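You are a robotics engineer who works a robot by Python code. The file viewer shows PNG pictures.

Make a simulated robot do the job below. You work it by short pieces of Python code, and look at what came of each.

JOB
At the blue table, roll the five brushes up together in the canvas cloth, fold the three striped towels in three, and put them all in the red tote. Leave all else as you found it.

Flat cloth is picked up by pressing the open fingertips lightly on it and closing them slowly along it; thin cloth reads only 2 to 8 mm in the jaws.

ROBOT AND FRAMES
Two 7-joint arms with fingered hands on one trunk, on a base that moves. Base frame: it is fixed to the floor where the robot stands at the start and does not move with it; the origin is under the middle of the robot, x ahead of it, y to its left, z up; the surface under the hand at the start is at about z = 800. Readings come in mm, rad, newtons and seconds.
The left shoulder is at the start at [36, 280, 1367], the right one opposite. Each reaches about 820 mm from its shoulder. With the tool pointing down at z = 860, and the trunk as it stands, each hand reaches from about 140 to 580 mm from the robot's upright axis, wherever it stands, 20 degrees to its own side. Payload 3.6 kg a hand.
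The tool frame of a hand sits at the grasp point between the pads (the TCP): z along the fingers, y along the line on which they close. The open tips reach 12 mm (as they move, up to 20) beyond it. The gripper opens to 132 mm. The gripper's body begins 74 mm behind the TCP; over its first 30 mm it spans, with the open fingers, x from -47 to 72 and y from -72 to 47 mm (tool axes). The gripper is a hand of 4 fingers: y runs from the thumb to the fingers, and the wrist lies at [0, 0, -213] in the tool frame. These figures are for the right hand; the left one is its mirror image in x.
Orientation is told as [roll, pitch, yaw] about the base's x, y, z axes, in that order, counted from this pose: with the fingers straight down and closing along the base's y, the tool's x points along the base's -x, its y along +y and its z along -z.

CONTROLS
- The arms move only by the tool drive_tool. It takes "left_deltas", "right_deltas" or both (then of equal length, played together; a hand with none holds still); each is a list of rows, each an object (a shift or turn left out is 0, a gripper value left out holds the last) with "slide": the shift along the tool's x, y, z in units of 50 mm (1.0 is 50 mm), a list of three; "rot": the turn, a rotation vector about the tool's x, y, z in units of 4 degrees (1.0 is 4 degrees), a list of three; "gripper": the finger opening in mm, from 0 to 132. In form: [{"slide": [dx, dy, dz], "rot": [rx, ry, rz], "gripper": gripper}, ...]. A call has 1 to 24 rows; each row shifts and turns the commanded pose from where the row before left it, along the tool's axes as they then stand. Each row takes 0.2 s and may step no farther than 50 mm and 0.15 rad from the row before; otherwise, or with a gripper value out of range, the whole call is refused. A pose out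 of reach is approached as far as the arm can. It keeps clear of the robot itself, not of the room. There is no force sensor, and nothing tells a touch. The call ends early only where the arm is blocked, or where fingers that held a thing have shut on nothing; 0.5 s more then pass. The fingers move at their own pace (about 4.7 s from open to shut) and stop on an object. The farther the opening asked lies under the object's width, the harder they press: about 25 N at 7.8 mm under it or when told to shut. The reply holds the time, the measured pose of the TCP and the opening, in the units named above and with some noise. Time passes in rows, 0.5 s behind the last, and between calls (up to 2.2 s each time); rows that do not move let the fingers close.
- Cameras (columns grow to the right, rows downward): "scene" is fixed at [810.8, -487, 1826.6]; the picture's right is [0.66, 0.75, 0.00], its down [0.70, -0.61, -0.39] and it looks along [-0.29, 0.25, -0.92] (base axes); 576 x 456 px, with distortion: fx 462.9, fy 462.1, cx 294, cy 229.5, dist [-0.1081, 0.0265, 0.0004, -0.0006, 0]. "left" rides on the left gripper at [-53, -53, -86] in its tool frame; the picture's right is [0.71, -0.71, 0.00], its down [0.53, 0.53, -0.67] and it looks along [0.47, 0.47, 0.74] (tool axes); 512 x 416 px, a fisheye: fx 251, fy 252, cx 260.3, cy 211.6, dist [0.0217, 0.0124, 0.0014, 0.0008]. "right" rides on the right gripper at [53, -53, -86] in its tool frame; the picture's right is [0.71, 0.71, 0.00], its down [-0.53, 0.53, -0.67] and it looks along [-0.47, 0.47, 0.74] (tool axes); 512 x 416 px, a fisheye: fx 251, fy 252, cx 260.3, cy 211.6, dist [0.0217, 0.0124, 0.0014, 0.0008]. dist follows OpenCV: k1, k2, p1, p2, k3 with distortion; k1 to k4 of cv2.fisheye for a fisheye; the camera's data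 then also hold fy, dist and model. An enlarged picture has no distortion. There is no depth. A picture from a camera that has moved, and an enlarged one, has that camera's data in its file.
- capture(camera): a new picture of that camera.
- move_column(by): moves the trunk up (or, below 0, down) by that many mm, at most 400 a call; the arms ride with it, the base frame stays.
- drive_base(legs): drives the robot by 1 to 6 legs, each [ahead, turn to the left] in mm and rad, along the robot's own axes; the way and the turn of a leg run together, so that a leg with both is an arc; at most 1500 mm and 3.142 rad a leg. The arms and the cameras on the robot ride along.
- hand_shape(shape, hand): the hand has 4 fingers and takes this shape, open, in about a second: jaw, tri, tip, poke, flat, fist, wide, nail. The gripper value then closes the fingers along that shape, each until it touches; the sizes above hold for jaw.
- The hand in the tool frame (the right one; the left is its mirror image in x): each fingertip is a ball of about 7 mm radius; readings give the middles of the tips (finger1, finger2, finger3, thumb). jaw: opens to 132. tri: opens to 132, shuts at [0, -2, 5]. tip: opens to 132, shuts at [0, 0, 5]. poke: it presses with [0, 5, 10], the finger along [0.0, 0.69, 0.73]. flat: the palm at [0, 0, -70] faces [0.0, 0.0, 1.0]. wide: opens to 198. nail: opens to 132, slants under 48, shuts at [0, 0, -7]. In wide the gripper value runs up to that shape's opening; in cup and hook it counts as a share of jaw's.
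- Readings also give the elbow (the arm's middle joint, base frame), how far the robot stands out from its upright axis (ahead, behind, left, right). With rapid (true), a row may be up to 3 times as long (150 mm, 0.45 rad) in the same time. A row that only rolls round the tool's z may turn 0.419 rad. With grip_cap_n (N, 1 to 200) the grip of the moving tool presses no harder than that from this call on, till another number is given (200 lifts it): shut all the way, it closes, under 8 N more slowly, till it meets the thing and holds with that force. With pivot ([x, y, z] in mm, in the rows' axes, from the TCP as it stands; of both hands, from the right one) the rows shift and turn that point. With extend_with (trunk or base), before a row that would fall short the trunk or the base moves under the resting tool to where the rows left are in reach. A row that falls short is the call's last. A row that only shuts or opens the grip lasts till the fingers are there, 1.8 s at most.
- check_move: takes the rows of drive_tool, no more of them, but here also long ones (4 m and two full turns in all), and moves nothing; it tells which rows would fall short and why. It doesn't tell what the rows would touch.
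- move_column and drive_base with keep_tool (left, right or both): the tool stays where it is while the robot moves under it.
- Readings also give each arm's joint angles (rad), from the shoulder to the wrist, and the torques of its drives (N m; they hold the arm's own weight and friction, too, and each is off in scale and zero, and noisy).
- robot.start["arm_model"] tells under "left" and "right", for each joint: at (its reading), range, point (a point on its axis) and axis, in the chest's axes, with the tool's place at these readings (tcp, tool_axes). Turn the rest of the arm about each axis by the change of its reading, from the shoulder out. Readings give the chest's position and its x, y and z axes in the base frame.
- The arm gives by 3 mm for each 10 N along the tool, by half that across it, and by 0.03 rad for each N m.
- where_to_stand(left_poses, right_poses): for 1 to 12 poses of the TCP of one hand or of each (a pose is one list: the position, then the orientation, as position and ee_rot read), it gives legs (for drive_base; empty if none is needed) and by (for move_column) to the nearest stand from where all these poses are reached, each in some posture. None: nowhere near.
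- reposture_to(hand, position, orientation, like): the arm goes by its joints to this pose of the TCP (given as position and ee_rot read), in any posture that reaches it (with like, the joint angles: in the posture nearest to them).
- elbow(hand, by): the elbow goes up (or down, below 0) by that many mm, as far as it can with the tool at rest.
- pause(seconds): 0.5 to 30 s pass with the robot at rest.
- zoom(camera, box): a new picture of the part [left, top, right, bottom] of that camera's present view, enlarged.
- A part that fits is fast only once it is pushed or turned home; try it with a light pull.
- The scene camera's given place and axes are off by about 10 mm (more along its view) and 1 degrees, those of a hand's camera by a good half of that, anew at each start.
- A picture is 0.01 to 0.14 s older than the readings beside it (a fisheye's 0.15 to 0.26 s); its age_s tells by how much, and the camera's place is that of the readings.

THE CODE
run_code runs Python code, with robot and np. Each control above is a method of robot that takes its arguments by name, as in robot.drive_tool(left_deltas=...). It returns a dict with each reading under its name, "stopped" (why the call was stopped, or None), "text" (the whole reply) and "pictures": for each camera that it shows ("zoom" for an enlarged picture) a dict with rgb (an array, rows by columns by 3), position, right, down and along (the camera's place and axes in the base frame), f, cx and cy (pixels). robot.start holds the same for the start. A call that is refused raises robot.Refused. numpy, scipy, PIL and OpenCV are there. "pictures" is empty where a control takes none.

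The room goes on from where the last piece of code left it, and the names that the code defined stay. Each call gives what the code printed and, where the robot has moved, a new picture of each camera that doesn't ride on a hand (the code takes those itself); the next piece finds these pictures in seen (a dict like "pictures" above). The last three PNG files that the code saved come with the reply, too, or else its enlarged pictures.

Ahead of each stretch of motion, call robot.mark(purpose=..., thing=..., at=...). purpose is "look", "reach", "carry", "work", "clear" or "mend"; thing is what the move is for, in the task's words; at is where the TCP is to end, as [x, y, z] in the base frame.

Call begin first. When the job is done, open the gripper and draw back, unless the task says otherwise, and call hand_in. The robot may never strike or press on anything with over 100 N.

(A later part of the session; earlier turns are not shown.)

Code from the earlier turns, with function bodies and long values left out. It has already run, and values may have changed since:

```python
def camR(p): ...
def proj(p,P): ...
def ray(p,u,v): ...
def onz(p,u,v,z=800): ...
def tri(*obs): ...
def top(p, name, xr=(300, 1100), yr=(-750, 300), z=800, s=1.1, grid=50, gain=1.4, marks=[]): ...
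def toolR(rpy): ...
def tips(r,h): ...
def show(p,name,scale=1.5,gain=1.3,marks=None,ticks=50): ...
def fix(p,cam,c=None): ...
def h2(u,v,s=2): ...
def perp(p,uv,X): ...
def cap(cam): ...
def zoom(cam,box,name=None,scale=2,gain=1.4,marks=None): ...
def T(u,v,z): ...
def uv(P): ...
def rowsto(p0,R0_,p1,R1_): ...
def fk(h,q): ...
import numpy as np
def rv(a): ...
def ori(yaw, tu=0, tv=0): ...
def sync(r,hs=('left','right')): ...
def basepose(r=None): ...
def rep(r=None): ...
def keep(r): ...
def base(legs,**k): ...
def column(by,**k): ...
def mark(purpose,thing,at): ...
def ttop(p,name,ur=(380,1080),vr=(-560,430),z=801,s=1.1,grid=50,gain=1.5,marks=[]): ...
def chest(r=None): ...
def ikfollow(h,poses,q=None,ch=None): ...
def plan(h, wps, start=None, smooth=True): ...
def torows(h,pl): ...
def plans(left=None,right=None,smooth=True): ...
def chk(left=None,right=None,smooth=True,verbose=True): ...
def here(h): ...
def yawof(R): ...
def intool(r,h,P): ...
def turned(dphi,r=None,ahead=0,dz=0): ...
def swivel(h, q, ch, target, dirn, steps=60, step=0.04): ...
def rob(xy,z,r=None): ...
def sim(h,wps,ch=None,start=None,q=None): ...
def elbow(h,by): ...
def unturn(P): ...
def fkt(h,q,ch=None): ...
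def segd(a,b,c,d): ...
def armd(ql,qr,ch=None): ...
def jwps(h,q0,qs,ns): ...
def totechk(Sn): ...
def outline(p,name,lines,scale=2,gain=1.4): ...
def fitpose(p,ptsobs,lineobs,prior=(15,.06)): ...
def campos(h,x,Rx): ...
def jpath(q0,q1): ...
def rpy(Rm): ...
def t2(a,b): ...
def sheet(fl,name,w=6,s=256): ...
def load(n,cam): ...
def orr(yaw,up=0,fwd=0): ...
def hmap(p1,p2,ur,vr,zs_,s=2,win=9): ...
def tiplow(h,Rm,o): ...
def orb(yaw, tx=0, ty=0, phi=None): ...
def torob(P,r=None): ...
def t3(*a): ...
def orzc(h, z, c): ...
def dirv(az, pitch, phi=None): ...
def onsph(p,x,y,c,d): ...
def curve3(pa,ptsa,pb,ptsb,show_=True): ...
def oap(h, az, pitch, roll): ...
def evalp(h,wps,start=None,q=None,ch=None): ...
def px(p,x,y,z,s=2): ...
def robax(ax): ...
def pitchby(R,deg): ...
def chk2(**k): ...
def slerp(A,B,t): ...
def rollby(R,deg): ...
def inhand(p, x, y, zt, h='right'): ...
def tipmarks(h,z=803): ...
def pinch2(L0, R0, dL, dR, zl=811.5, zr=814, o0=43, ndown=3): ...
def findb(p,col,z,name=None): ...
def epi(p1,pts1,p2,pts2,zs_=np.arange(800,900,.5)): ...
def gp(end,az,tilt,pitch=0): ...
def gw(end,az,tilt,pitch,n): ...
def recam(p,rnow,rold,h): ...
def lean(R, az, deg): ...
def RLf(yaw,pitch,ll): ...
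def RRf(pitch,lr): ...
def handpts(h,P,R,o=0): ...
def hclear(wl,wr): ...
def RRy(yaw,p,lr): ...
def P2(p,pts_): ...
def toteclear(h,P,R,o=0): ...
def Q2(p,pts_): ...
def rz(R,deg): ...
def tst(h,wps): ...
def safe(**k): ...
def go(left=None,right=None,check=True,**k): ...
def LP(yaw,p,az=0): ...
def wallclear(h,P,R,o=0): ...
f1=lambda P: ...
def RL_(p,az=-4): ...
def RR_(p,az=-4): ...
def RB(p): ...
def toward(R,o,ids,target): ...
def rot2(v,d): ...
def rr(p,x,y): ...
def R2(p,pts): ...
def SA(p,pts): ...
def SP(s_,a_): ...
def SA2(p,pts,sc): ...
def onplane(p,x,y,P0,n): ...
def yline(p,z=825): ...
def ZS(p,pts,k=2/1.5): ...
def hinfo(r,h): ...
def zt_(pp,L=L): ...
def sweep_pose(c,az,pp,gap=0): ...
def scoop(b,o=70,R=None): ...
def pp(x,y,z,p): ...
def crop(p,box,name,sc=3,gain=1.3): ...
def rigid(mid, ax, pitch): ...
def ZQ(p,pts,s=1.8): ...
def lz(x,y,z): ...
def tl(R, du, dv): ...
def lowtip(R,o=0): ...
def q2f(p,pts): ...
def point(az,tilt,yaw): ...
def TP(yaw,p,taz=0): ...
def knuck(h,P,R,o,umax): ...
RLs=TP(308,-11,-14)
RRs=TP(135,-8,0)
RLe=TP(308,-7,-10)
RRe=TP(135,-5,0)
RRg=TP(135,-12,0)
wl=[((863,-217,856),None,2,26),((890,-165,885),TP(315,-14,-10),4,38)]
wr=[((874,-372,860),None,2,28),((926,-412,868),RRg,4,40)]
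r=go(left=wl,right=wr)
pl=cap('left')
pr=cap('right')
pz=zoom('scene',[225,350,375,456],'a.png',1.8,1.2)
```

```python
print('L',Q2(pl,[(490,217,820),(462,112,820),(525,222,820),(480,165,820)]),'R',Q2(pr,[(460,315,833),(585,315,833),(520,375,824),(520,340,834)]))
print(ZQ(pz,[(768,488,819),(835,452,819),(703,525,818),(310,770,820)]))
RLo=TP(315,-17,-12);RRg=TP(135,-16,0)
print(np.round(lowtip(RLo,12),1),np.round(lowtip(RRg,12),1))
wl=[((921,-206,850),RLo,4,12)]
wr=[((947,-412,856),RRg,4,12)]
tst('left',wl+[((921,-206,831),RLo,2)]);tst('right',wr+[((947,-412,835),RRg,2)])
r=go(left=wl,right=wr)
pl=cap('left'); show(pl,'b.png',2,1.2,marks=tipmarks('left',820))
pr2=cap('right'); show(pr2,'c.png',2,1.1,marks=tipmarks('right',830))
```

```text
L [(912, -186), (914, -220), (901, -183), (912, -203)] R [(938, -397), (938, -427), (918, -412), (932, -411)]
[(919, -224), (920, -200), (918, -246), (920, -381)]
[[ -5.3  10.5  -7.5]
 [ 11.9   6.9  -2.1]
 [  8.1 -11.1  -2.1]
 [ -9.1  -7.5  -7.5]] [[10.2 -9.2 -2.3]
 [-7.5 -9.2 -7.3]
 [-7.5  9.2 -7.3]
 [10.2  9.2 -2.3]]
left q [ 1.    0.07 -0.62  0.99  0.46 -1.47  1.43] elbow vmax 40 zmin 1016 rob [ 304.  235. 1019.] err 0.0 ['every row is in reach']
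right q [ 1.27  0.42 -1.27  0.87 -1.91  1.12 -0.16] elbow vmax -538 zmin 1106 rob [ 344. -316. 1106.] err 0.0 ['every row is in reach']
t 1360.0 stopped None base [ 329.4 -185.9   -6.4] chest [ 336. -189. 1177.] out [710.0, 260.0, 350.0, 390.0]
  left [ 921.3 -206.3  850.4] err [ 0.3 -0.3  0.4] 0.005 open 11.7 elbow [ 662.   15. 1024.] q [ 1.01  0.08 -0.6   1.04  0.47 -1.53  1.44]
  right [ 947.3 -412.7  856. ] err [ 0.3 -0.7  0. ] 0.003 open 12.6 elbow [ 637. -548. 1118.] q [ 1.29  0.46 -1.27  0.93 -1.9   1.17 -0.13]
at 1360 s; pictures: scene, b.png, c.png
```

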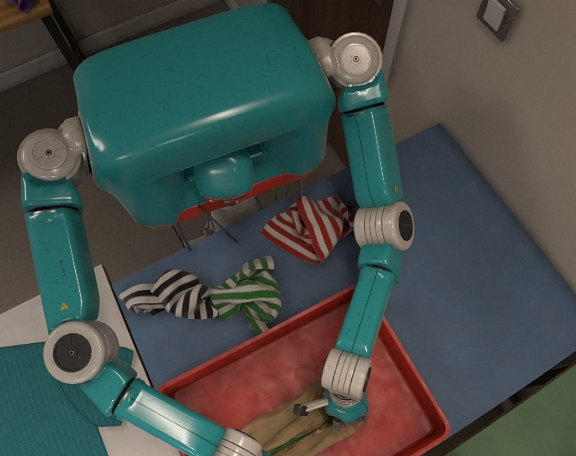

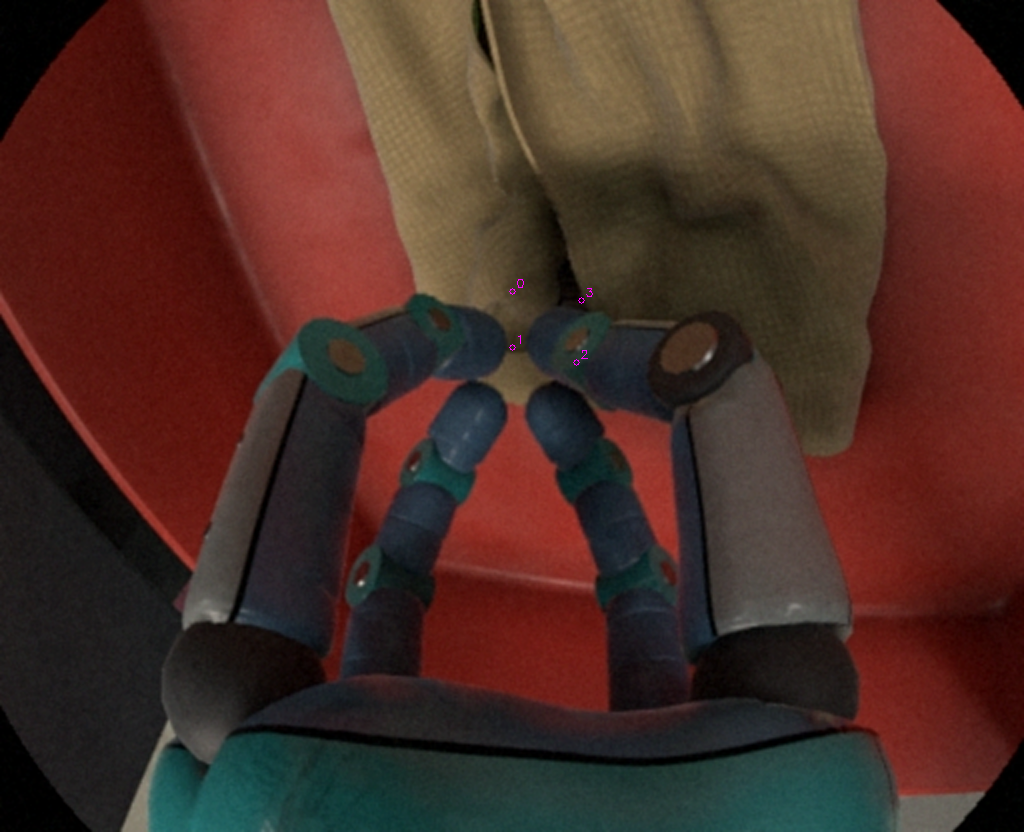

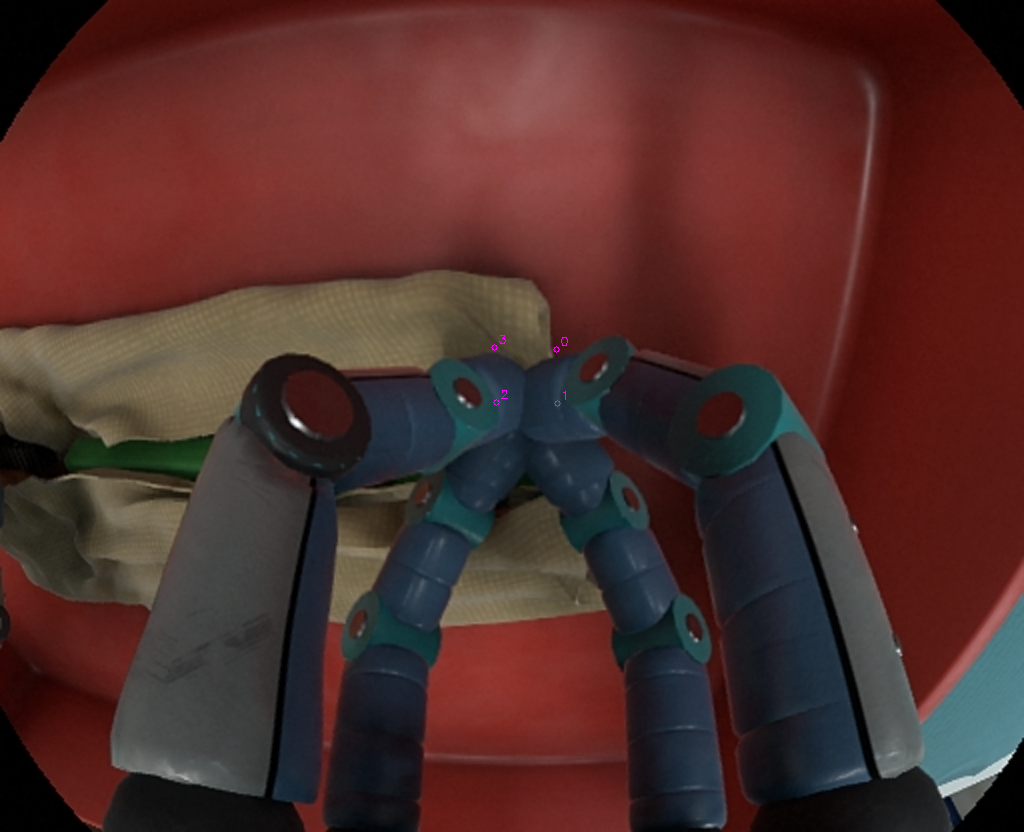

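```python
print(r['right_fingertips'],r['left_fingertips'])
pz=zoom('scene',[225,350,375,456],'a.png',1.8,1.2)
p1=zoom('right',[170,170,350,320],'b.png',1.8,1.5)
```

```text
[[9.8, 0.2, 3.8], [0.0, 10.8, 4.4], [-10.2, 0.1, 3.7], [-0.3, -10.2, 4.1]] [[-12.5, 0.1, 5.6], [-0.8, 12.6, 4.2], [13.8, 0.1, 5.5], [0.4, -13.1, 4.7]]
at 1360 s; pictures: a.png, b.png
```

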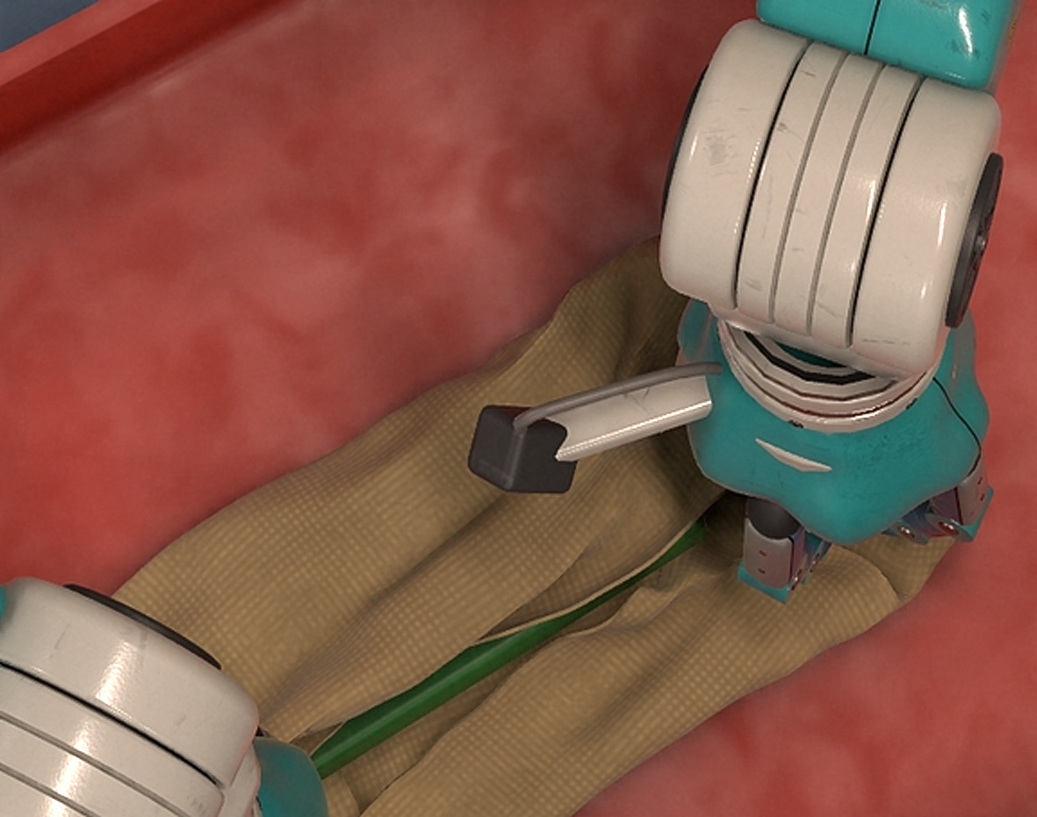

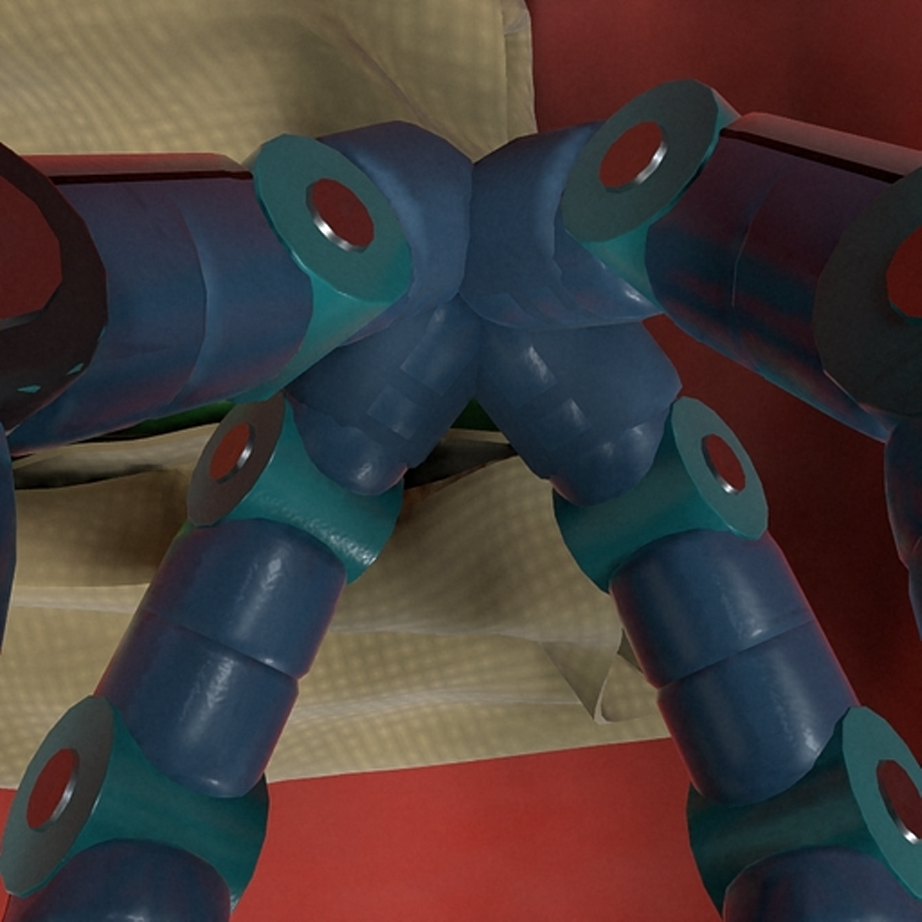

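```python
mark('work','brushes',(925,-404,835))
r=go(left=[((921,-205,831.5),RLo,4,12)],right=[((947,-412,836),RRg,4,12)])
print(r['left_fingertips'],r['right_fingertips'])
pl=cap('left'); show(pl,'b.png',2,1.2)
pr2=cap('right'); show(pr2,'c.png',2,1.1)
pz=zoom('scene',[225,350,375,456],'a.png',1.8,1.2)
```

```text
t 1361.3 stopped None base [ 329.4 -185.9   -6.4] chest [ 336. -189. 1177.] out [710.0, 260.0, 350.0, 380.0]
  left [ 921.5 -205.3  832.1] err [ 0.5 -0.3  0.6] 0.006 open 11.5 elbow [ 658.   15. 1018.] q [ 1.    0.07 -0.61  1.    0.46 -1.48  1.43]
  right [ 947.8 -412.8  836.1] err [ 0.8 -0.8  0.1] 0.004 open 12.2 elbow [ 637. -541. 1108.] q [ 1.27  0.43 -1.28  0.88 -1.91  1.13 -0.15]
[[-12.5, 0.1, 5.6], [-0.8, 12.6, 4.2], [13.8, 0.1, 5.5], [-0.2, -12.1, 5.0]] [[13.3, 0.5, 4.6], [0.2, 13.2, 4.7], [-12.0, 0.3, 4.7], [-0.5, -12.1, 4.9]]
at 1362 s; pictures: scene, b.png, c.png, a.png
```

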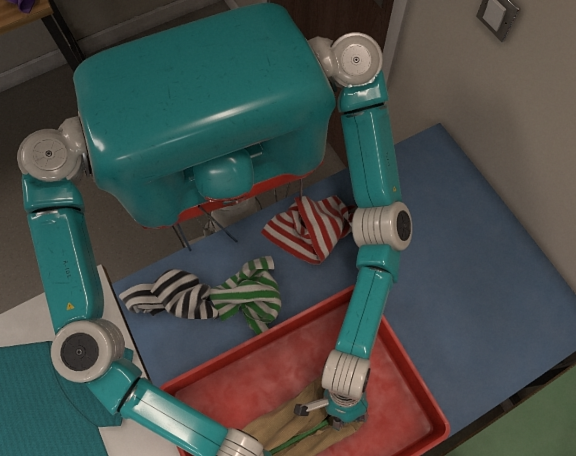

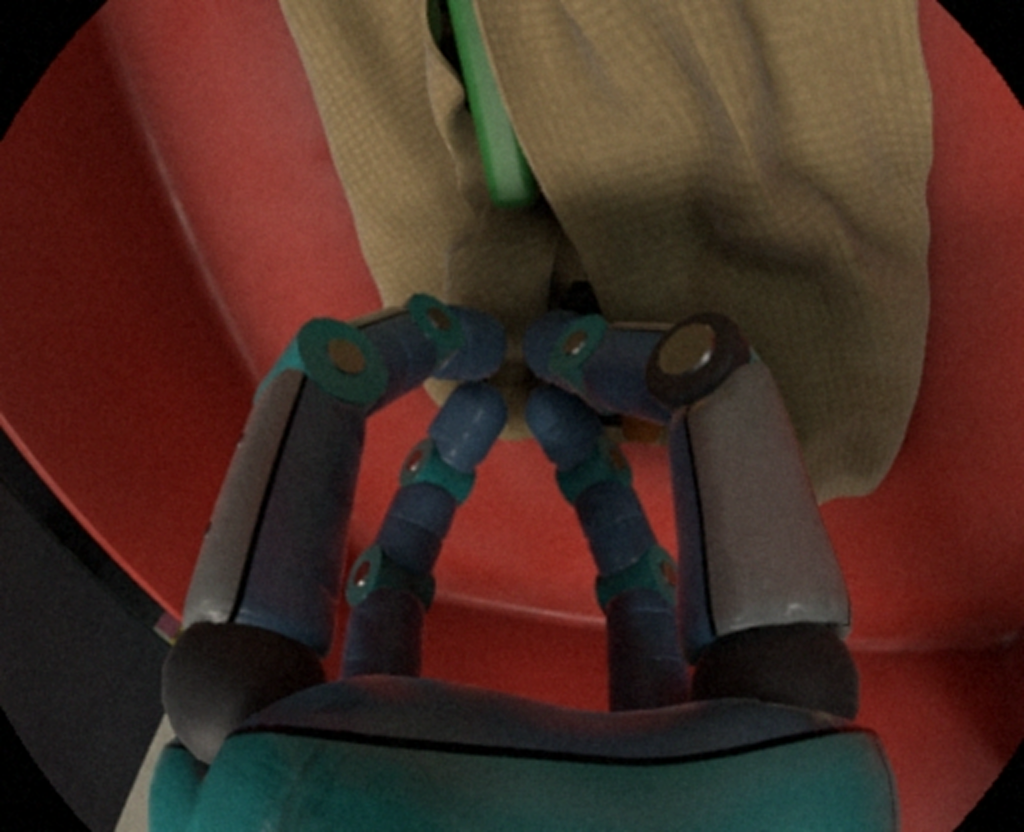

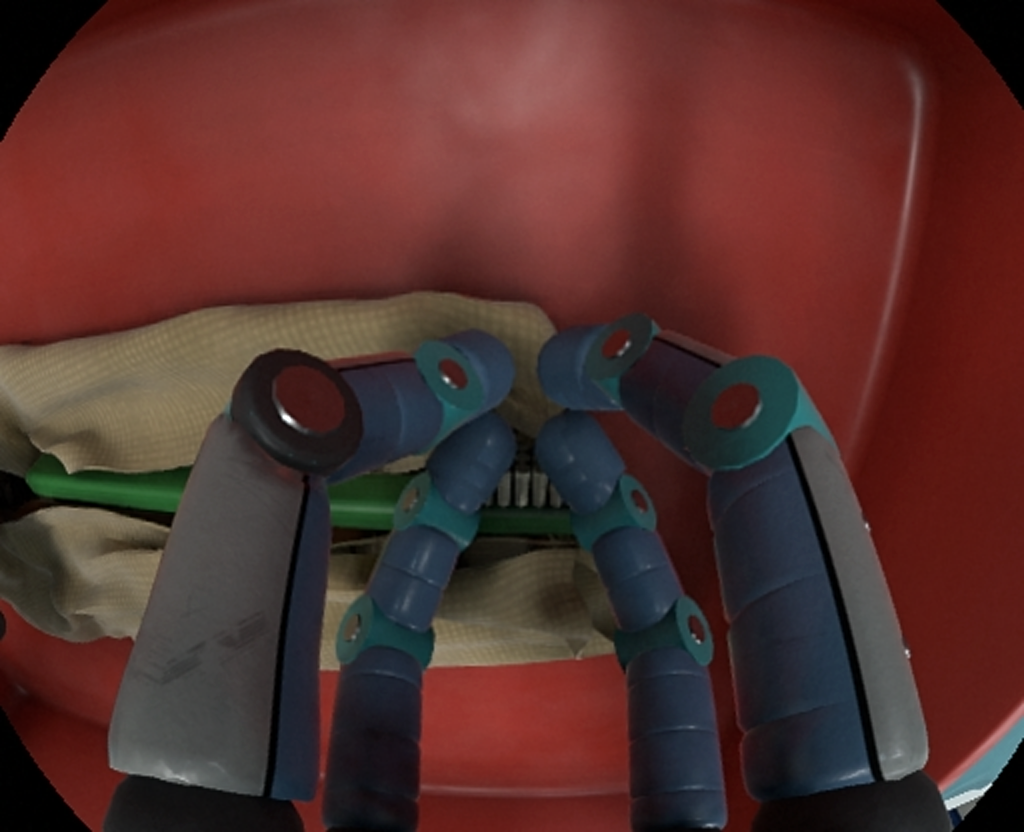

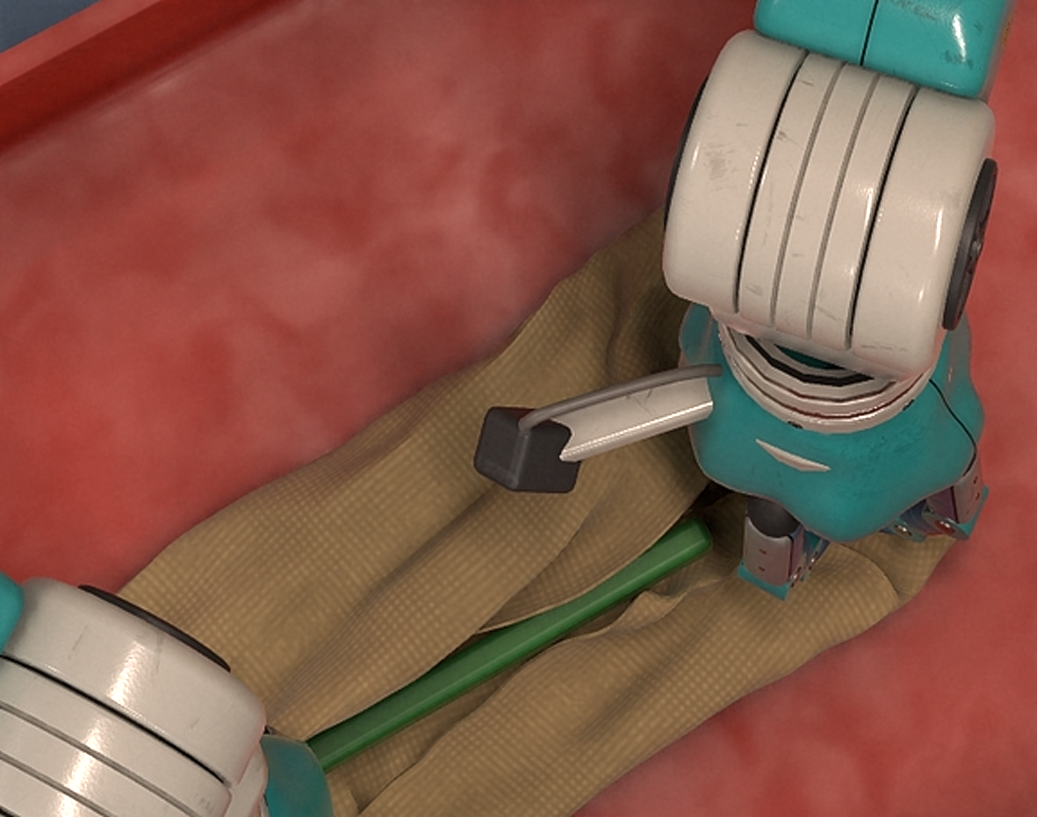

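```python
r=go(left=[((920,-205,830),RLo,1,12),((897,-205,830),RLo,5,12)],right=[((946,-412,834),RRg,1,12),((920,-404,833.5),RRg,5,12)])
print(r['left_fingertips'],r['right_fingertips'])
pl=cap('left'); show(pl,'b.png',2,1.2)
pr2=cap('right'); show(pr2,'c.png',2,1.1)
pz=zoom('scene',[225,350,375,456],'a.png',1.8,1.2)
```

```text
t 1363.5 stopped None base [ 329.4 -185.9   -6.4] chest [ 336. -189. 1177.] out [680.0, 260.0, 350.0, 410.0]
  left [ 897.9 -205.1  830.3] err [ 0.9 -0.1  0.3] 0.006 open 11.5 elbow [ 649.   25. 1001.] q [ 0.93  0.08 -0.62  1.14  0.44 -1.55  1.48]
  right [ 920.3 -404.6  833.7] err [ 0.3 -0.6  0.2] 0.004 open 11.9 elbow [ 629. -565. 1106.] q [ 1.24  0.51 -1.3   1.09 -1.96  1.15 -0.01]
[[-12.5, 0.1, 5.6], [-0.8, 12.6, 4.2], [13.8, 0.1, 5.5], [0.9, -12.7, 4.7]] [[13.3, 0.5, 4.6], [0.2, 13.2, 4.7], [-12.0, 0.3, 4.7], [-0.5, -12.1, 4.9]]
at 1365 s; pictures: scene, b.png, c.png, a.png
```

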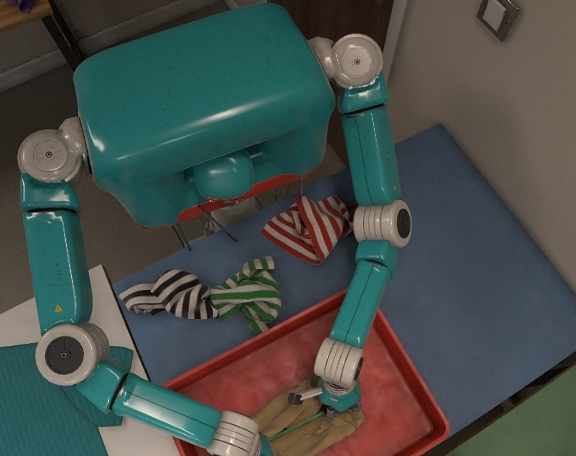

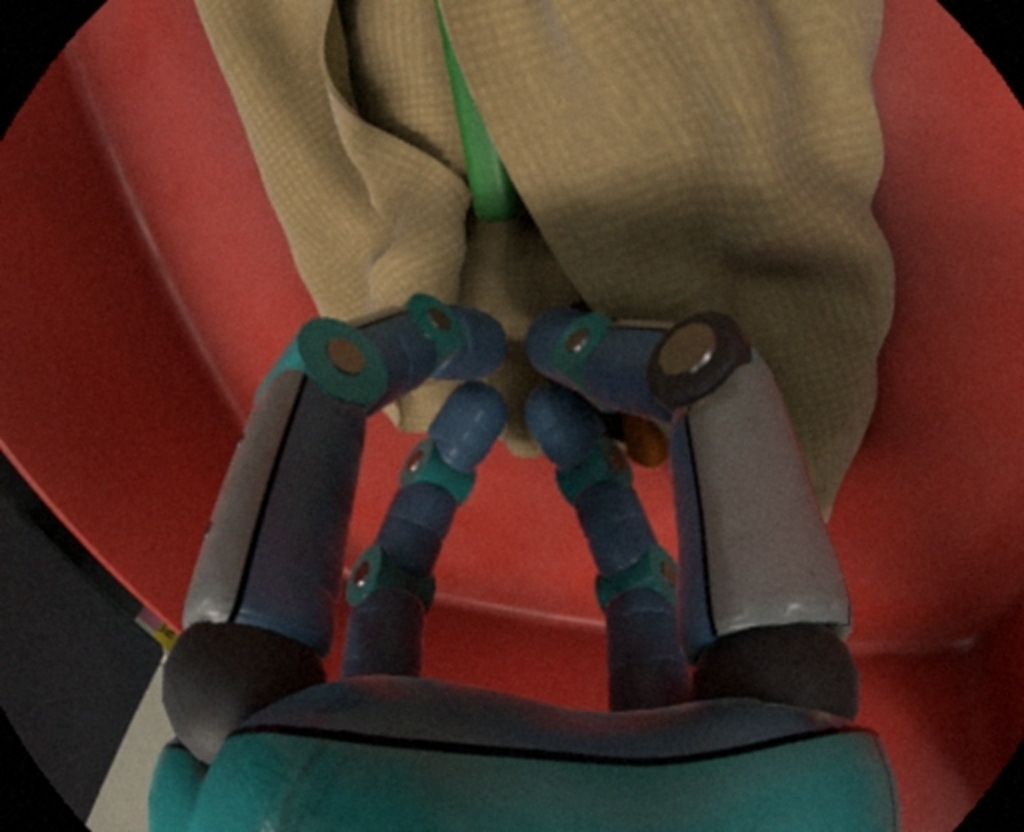

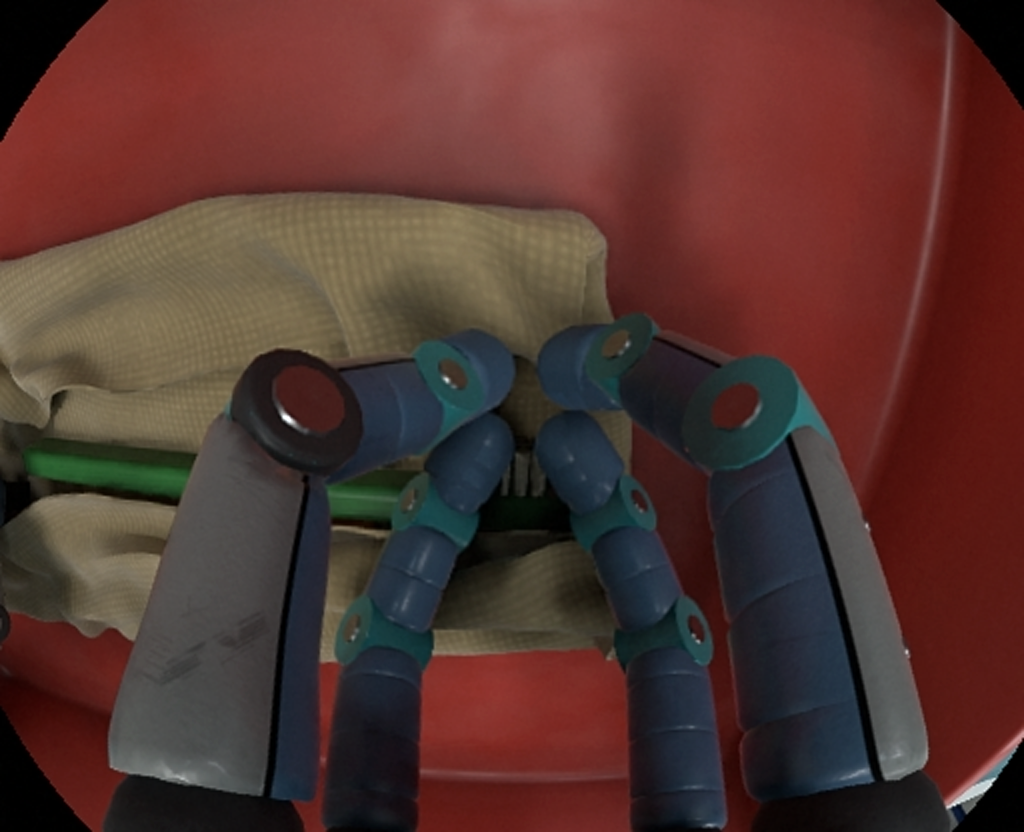

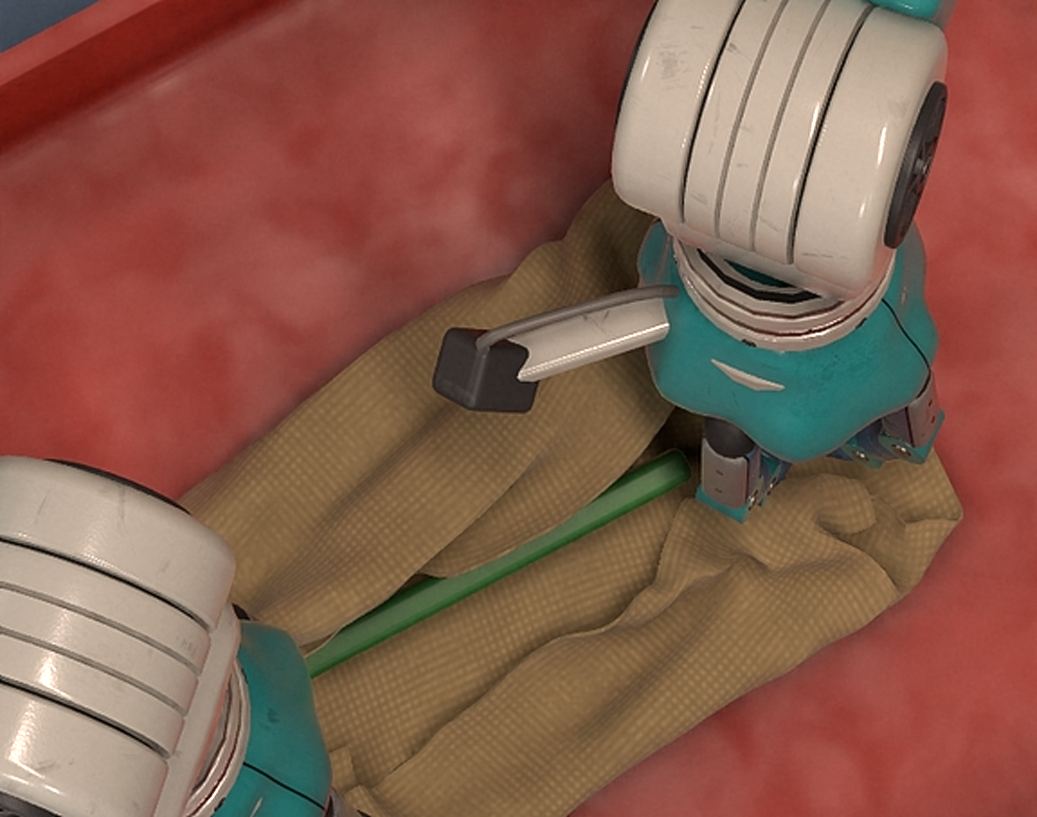

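```python
RLh=TP(308,-19,-20);RRf_=TP(135,-18,2)
wl=[((898,-205,852),RLo,2,20),((948,-236,862),RLh,4,38)]
wr=[((921,-404,856),RRg,2,20),((962,-392,864),RRf_,4,38)]
tst('left',wl+[((950,-240,822),RLh,3)]);tst('right',wr+[((966,-392,826),RRf_,3)])
print(hclear([((950,-240,822),RLh)],[((966,-392,826),RRf_)]))
mark('reach','canvas cloth',(966,-392,826))
r=go(left=wl,right=wr)
pl=cap('left'); show(pl,'b.png',2,1.2,marks=tipmarks('left',815))
pr=cap('right'); show(pr,'c.png',2,1.1,marks=tipmarks('right',815))
pz=zoom('scene',[225,350,375,456],'a.png',1.8,1.2)
print(np.round(lowtip(RLh,38),1),np.round(lowtip(RRf_,38),1))
```

```text
left q [ 1.16 -0.04 -0.62  0.6   0.54 -1.23  1.1 ] elbow vmax 26 zmin 1004 rob [ 316.  191. 1058.] err 0.0 ['every row is in reach']
right q [ 1.28  0.3  -1.27  0.68 -1.9   1.06 -0.27] elbow vmax -502 zmin 1101 rob [ 345. -279. 1101.] err 0.0 ['every row is in reach']
[33]
t 1366.5 stopped None base [ 329.3 -185.8   -6.4] chest [ 336. -189. 1176.] out [720.0, 260.0, 350.0, 370.0]
  left [ 948.1 -236.2  862.1] err [ 0.1 -0.2  0.1] 0.005 open 36.7 elbow [ 672.  -13. 1059.] q [ 1.15  0.03 -0.62  0.79  0.56 -1.38  1.14]
  right [ 961.7 -391.9  864.6] err [-0.3  0.1  0.6] 0.003 open 38.0 elbow [ 643. -527. 1122.] q [ 1.32  0.4  -1.27  0.85 -1.91  1.14 -0.18]
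[[ -5.7  23.9  -9.9]
 [ 25.2   7.9   1.9]
 [  8.7 -25.    0.5]
 [-22.1  -9.  -11.4]] [[ 19.7 -17.7   0.9]
 [-15.3 -18.9 -10.4]
 [-16.6  17.8 -10.4]
 [ 18.4  19.    0.9]]
at 1367 s; pictures: scene, b.png, c.png, a.png
```

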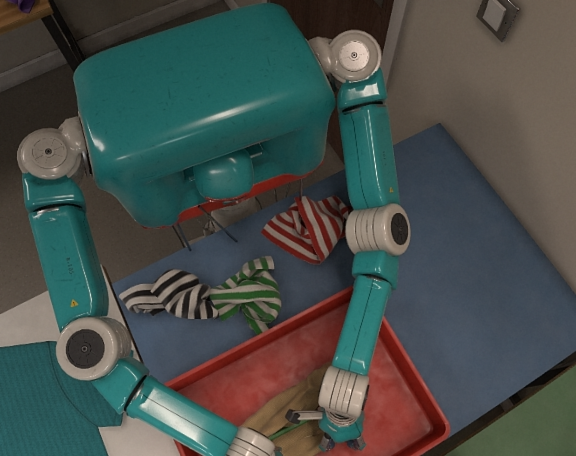

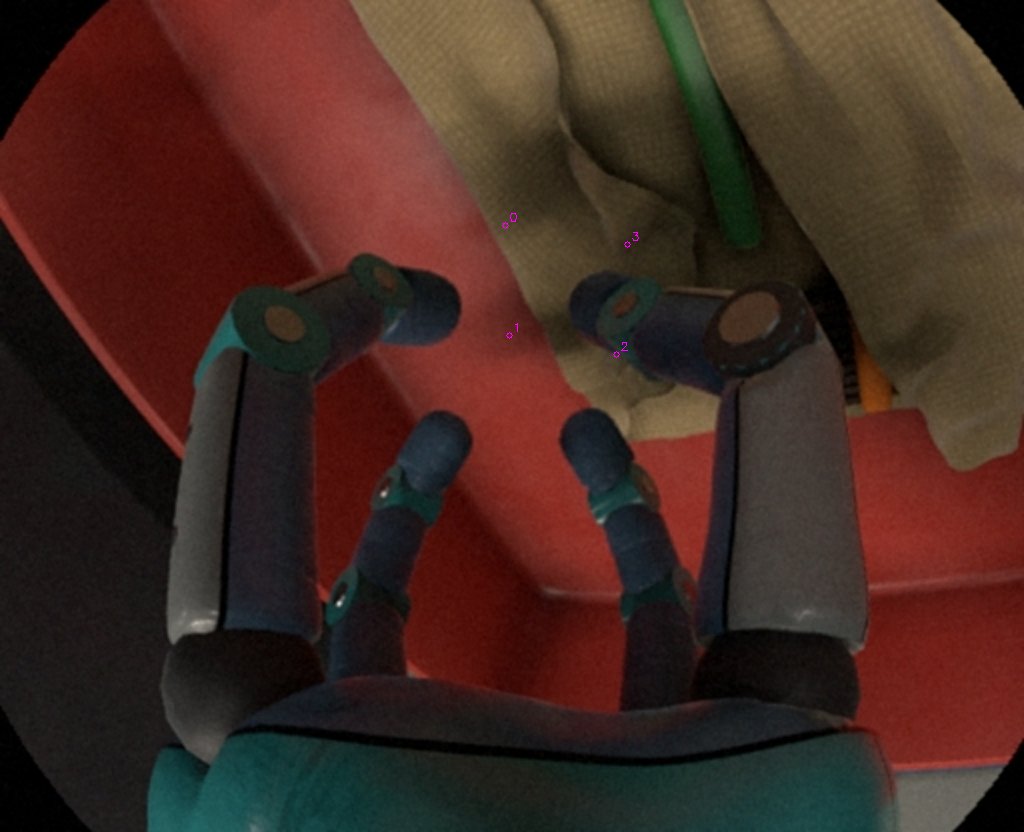

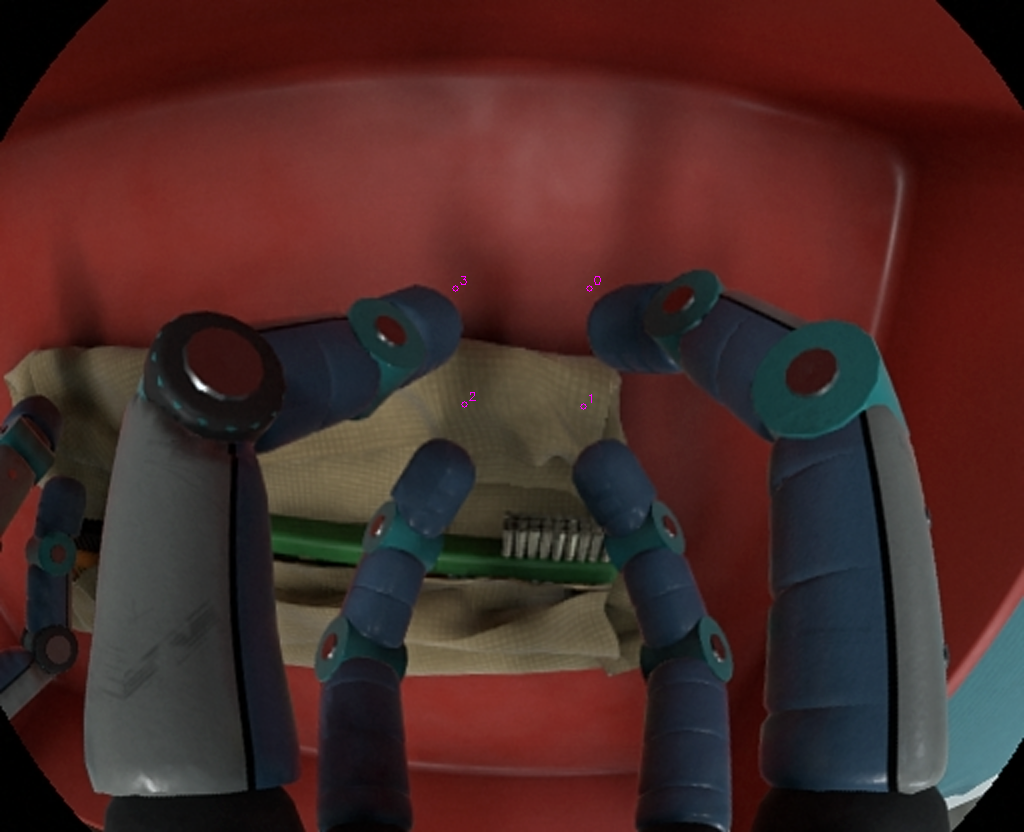

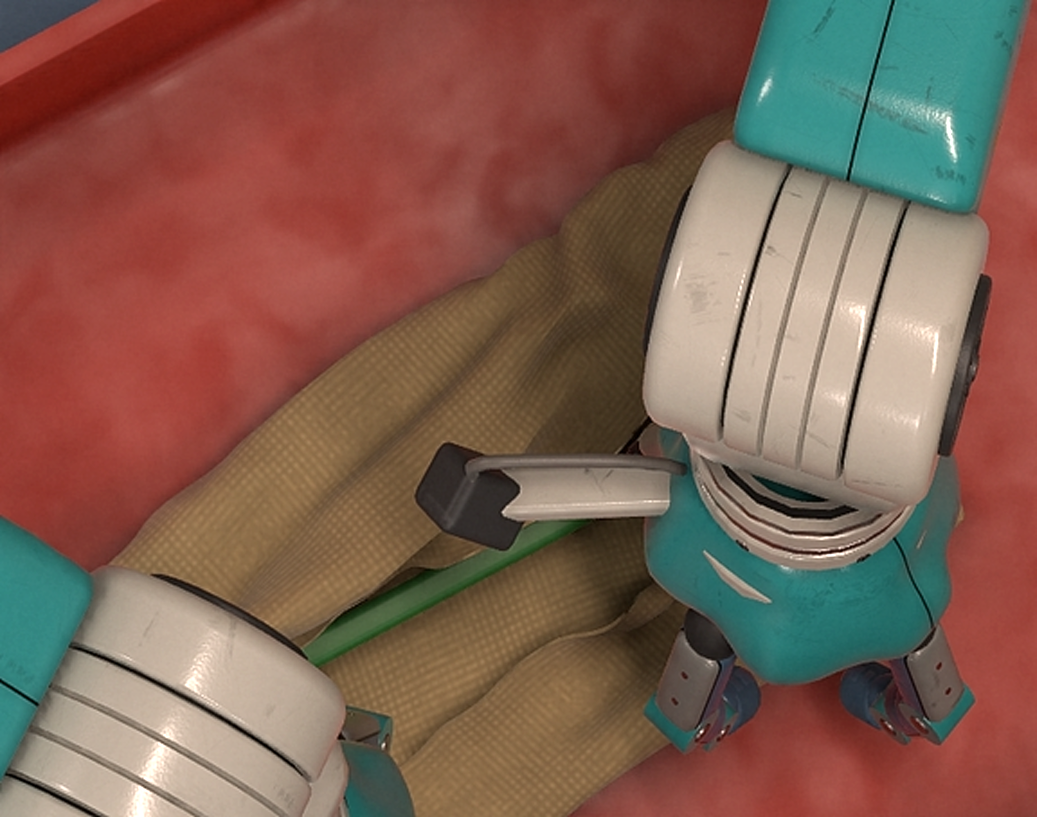

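```python
wl=[((944,-244,840),RLh,2,38),((944,-244,824.5),RLh,3,38)]
wr=[((957,-394,843),RRf_,2,38),((957,-394,827.5),RRf_,3,38)]
tst('left',wl);tst('right',wr);print(hclear([((944,-244,824),RLh)],[((957,-394,827),RRf_)]))
r=go(left=wl,right=wr)
print(r['left_fingertips'],r['right_fingertips'])
pl=cap('left'); show(pl,'b.png',2,1.3)
pr=cap('right'); show(pr,'c.png',2,1.1)
```

```text
left q [ 1.14 -0.03 -0.64  0.66  0.54 -1.25  1.13] elbow vmax -20 zmin 1054 rob [ 315.  194. 1054.] err 0.0 ['every row is in reach']
right q [ 1.27  0.36 -1.28  0.79 -1.92  1.07 -0.2 ] elbow vmax -519 zmin 1101 rob [ 345. -297. 1101.] err 0.0 ['every row is in reach']
[31]
t 1368.0 stopped None base [ 329.4 -185.9   -6.4] chest [ 336. -189. 1176.] out [710.0, 260.0, 350.0, 360.0]
  left [ 944.6 -243.8  825.4] err [0.6 0.2 0.9] 0.005 open 36.7 elbow [ 664.  -28. 1054.] q [ 1.14 -0.03 -0.64  0.66  0.54 -1.26  1.13]
  right [ 957.5 -394.2  829.5] err [ 0.5 -0.2  2. ] 0.004 open 38.2 elbow [ 640. -521. 1103.] q [ 1.28  0.36 -1.29  0.81 -1.92  1.08 -0.18]
[[-26.0, -0.1, 4.9], [0.3, 25.8, 4.6], [25.5, -0.4, 5.5], [-0.1, -25.3, 4.9]] [[25.9, -0.2, 6.5], [0.0, 25.5, 5.9], [-24.3, 0.2, 4.9], [0.1, -26.0, 5.7]]
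at 1368 s; pictures: scene, b.png, c.png
```

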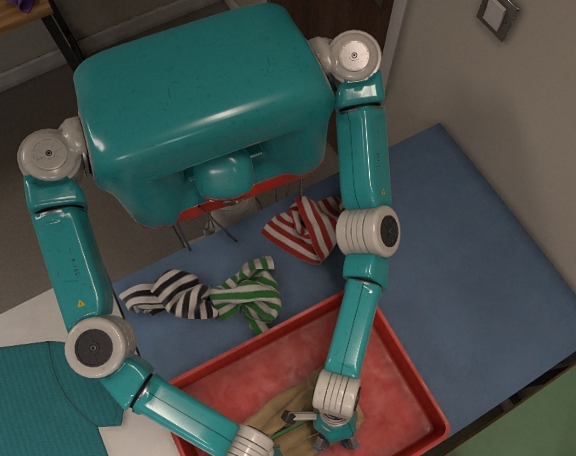

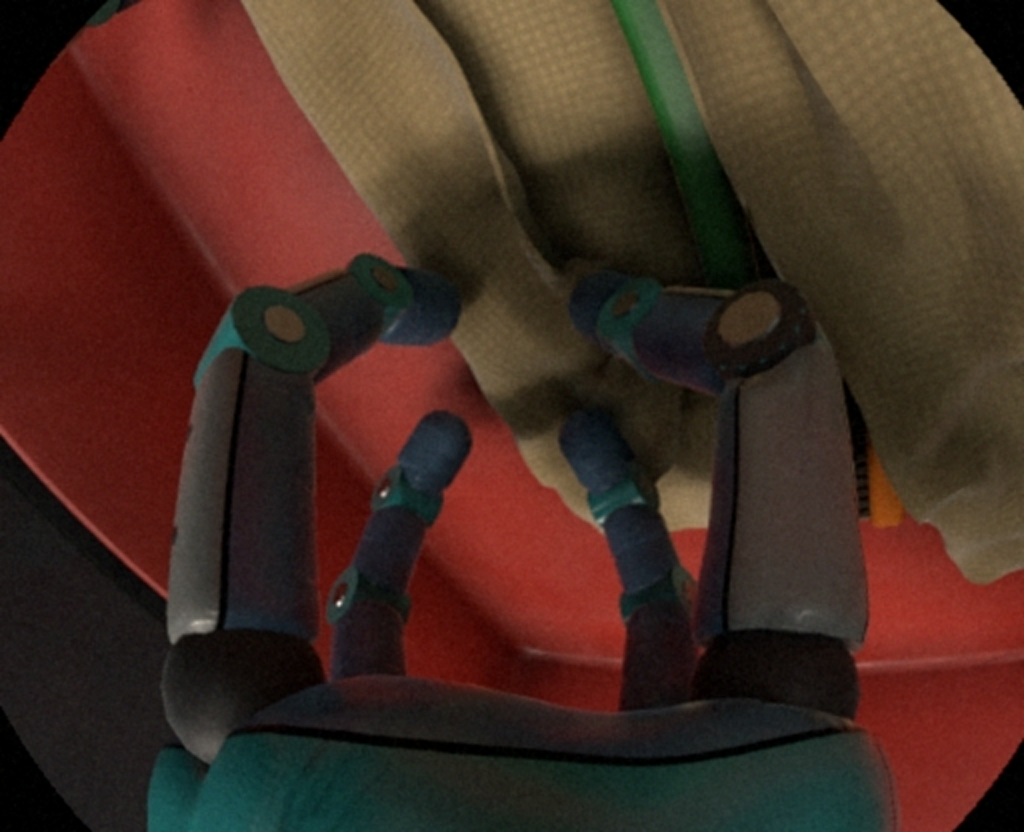

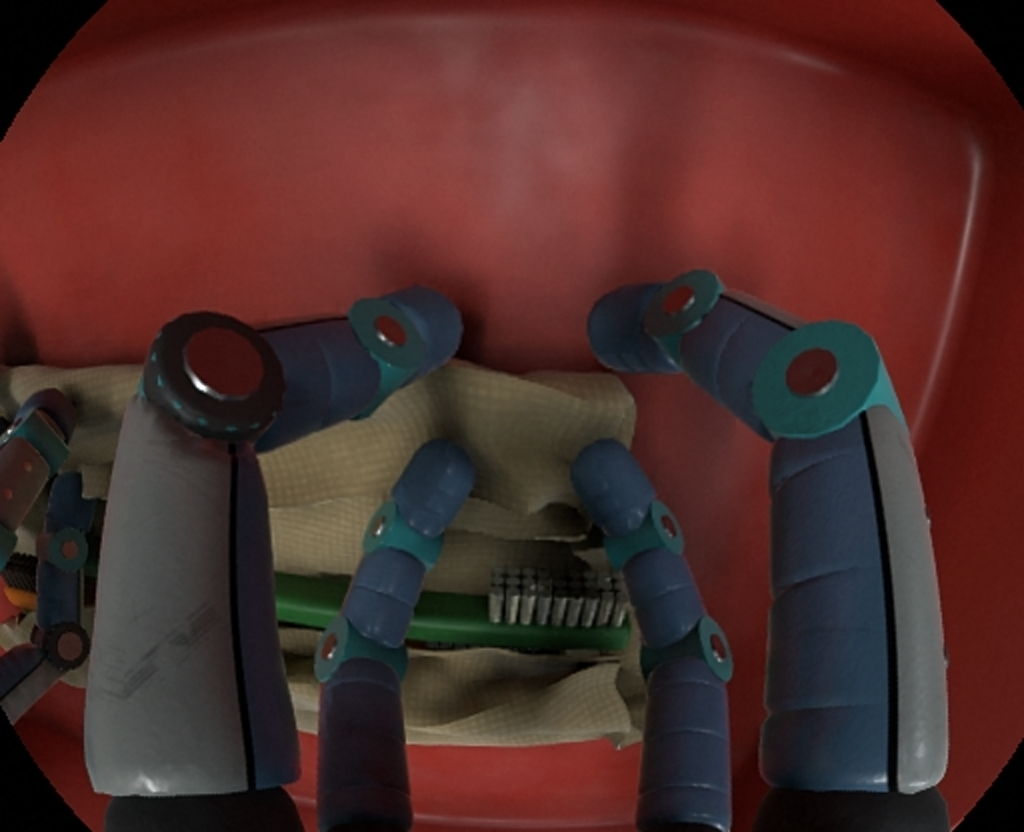

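```python
r=go(left=[((944,-244,823.3),RLh,1,38),((943,-244,822),RLh,3,20),((943,-244,821.5),RLh,3,6)],right=[((957,-394,827.5),RRf_,1,38),((956,-394,826.5),RRf_,3,20),((956,-394,825.5),RRf_,3,6)],grip_cap_n=12)
r=go(left=[(None,None,1,0)],right=[(None,None,1,0)])
print(r['left_fingertips'],r['right_fingertips'])
mark('work','canvas cloth',(830,-405,850))
r=go(left=[((940,-240,852),RLh,3)],right=[((950,-396,855),RRf_,3)])
print(r['left_fingertips'],r['right_fingertips'])
pl=cap('left'); show(pl,'b.png',2,1.3)
pr=cap('right'); show(pr,'c.png',2,1.1)
pz=zoom('scene',[225,350,375,456],'a.png',1.8,1.2)
```

```text
t 1371.2 stopped None base [ 329.4 -185.9   -6.4] chest [ 336. -189. 1176.] out [710.0, 260.0, 350.0, 360.0]
  left [ 943.7 -244.3  821.9] err [ 0.7 -0.3  0.4] 0.005 open 11.0 elbow [ 664.  -28. 1052.] q [ 1.14 -0.03 -0.64  0.66  0.53 -1.26  1.13]
  right [ 956.4 -394.   826.1] err [ 0.4 -0.   0.6] 0.003 open 8.8 elbow [ 639. -521. 1102.] q [ 1.27  0.36 -1.29  0.81 -1.93  1.07 -0.18]
t 1372.5 stopped None base [ 329.4 -185.9   -6.4] chest [ 336. -189. 1176.] out [710.0, 260.0, 350.0, 360.0]
  left [ 943.6 -244.2  821.9] err [ 0.6 -0.2  0.4] 0.005 open 9.7 elbow [ 664.  -28. 1052.] q [ 1.14 -0.03 -0.64  0.66  0.53 -1.26  1.13]
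  right [ 956.4 -394.   826.3] err [ 0.4 -0.   0.8] 0.005 open 0.0 elbow [ 639. -522. 1102.] q [ 1.27  0.37 -1.29  0.81 -1.93  1.07 -0.18]
[[-6.1, -0.2, 2.3], [0.7, 7.0, 2.9], [5.6, 0.4, 2.3], [0.9, -6.9, 3.2]] [[4.8, -0.1, 10.6], [0.3, 8.2, 4.3], [-7.8, 0.4, 4.4], [0.5, -4.3, 6.0]]
time: 1373.7
left_position: [866.9, -436.6, 851.9]
left_ee_rot: [0.26, -0.203, -1.499]
left_opening: 0.0
left_shape: jaw
left_fingertips: [[-7.1, -0.1, 5.8], [0.1, 7.9, 6.6], [6.1, 0.3, 7.0], [-0.2, -8.0, 7.6]]
left_joint angles: [1.124, 0.019, -0.625, 0.817, 0.536, -1.374, 1.161]
left_joint torques: [14.37, 1.09, 3.05, 3.61, -0.18, 0.06, 0.08]
left_elbow: [650.0, -156.0, 1051.0]
right_position: [843.3, -591.4, 855.6]
right_ee_rot: [-0.225, 0.222, 2.145]
right_opening: 0.0
right_shape: jaw
right_fingertips: [[4.8, -0.1, 10.6], [0.2, 8.4, 4.8], [-8.9, -0.2, 4.7], [0.5, -4.3, 6.0]]
right_joint angles: [1.299, 0.442, -1.285, 0.946, -1.925, 1.133, -0.12]
right_joint torques: [16.21, 2.53, 5.31, 0.18, -0.16, -0.21, 0.09]
right_elbow: [508.0, -667.1, 1117.2]
left joints allow a turn about the tool's z of: [4.363, -1.92]
right joints allow a turn about the tool's z of: [3.491, -2.793]
trunk travel left (down, up): [-454.0, 222.0]
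robot x, y, heading: [281.8, -252.3, -0.328]
stands out: [700.0, 260.0, 350.0, 380.0]
chest position: [287.5, -257.1, 1176.5]
chest axes: [[0.9463, -0.3226, -0.0211], [0.3227, 0.9465, 0.0001], [0.02, -0.0069, 0.9998]]
stopped in row 3 (left hand): the held thing left the tool; the commanded pose is now the measured one
t 1373.7 stopped stopped in row 3 (left hand): the held thing left the tool; the commanded pose is now the measured one base [ 329.4 -185.9   -6.4] chest [ 336. -189. 1176.] out [700.0, 260.0, 350.0, 380.0]
  left [ 940.4 -240.3  851.9] err [ 0.4 -0.3 -0.1] 0.005 open 0.0 elbow [ 668.  -13. 1051.] q [ 1.12  0.02 -0.62  0.82  0.54 -1.37  1.16]
  right [ 950.6 -396.5  855.6] err [ 0.6 -0.5  0.6] 0.005 open 0.0 elbow [ 639. -542. 1117.] q [ 1.3   0.44 -1.28  0.95 -1.92  1.13 -0.12]
['stopped in row 3 (left hand): the held thing left the tool; the commanded pose is now the measured one']
[[-7.1, -0.1, 5.8], [0.1, 7.9, 6.6], [6.1, 0.3, 7.0], [-0.2, -8.0, 7.6]] [[4.8, -0.1, 10.6], [0.2, 8.4, 4.8], [-8.9, -0.2, 4.7], [0.5, -4.3, 6.0]]
at 1374 s; pictures: scene, b.png, c.png, a.png
```

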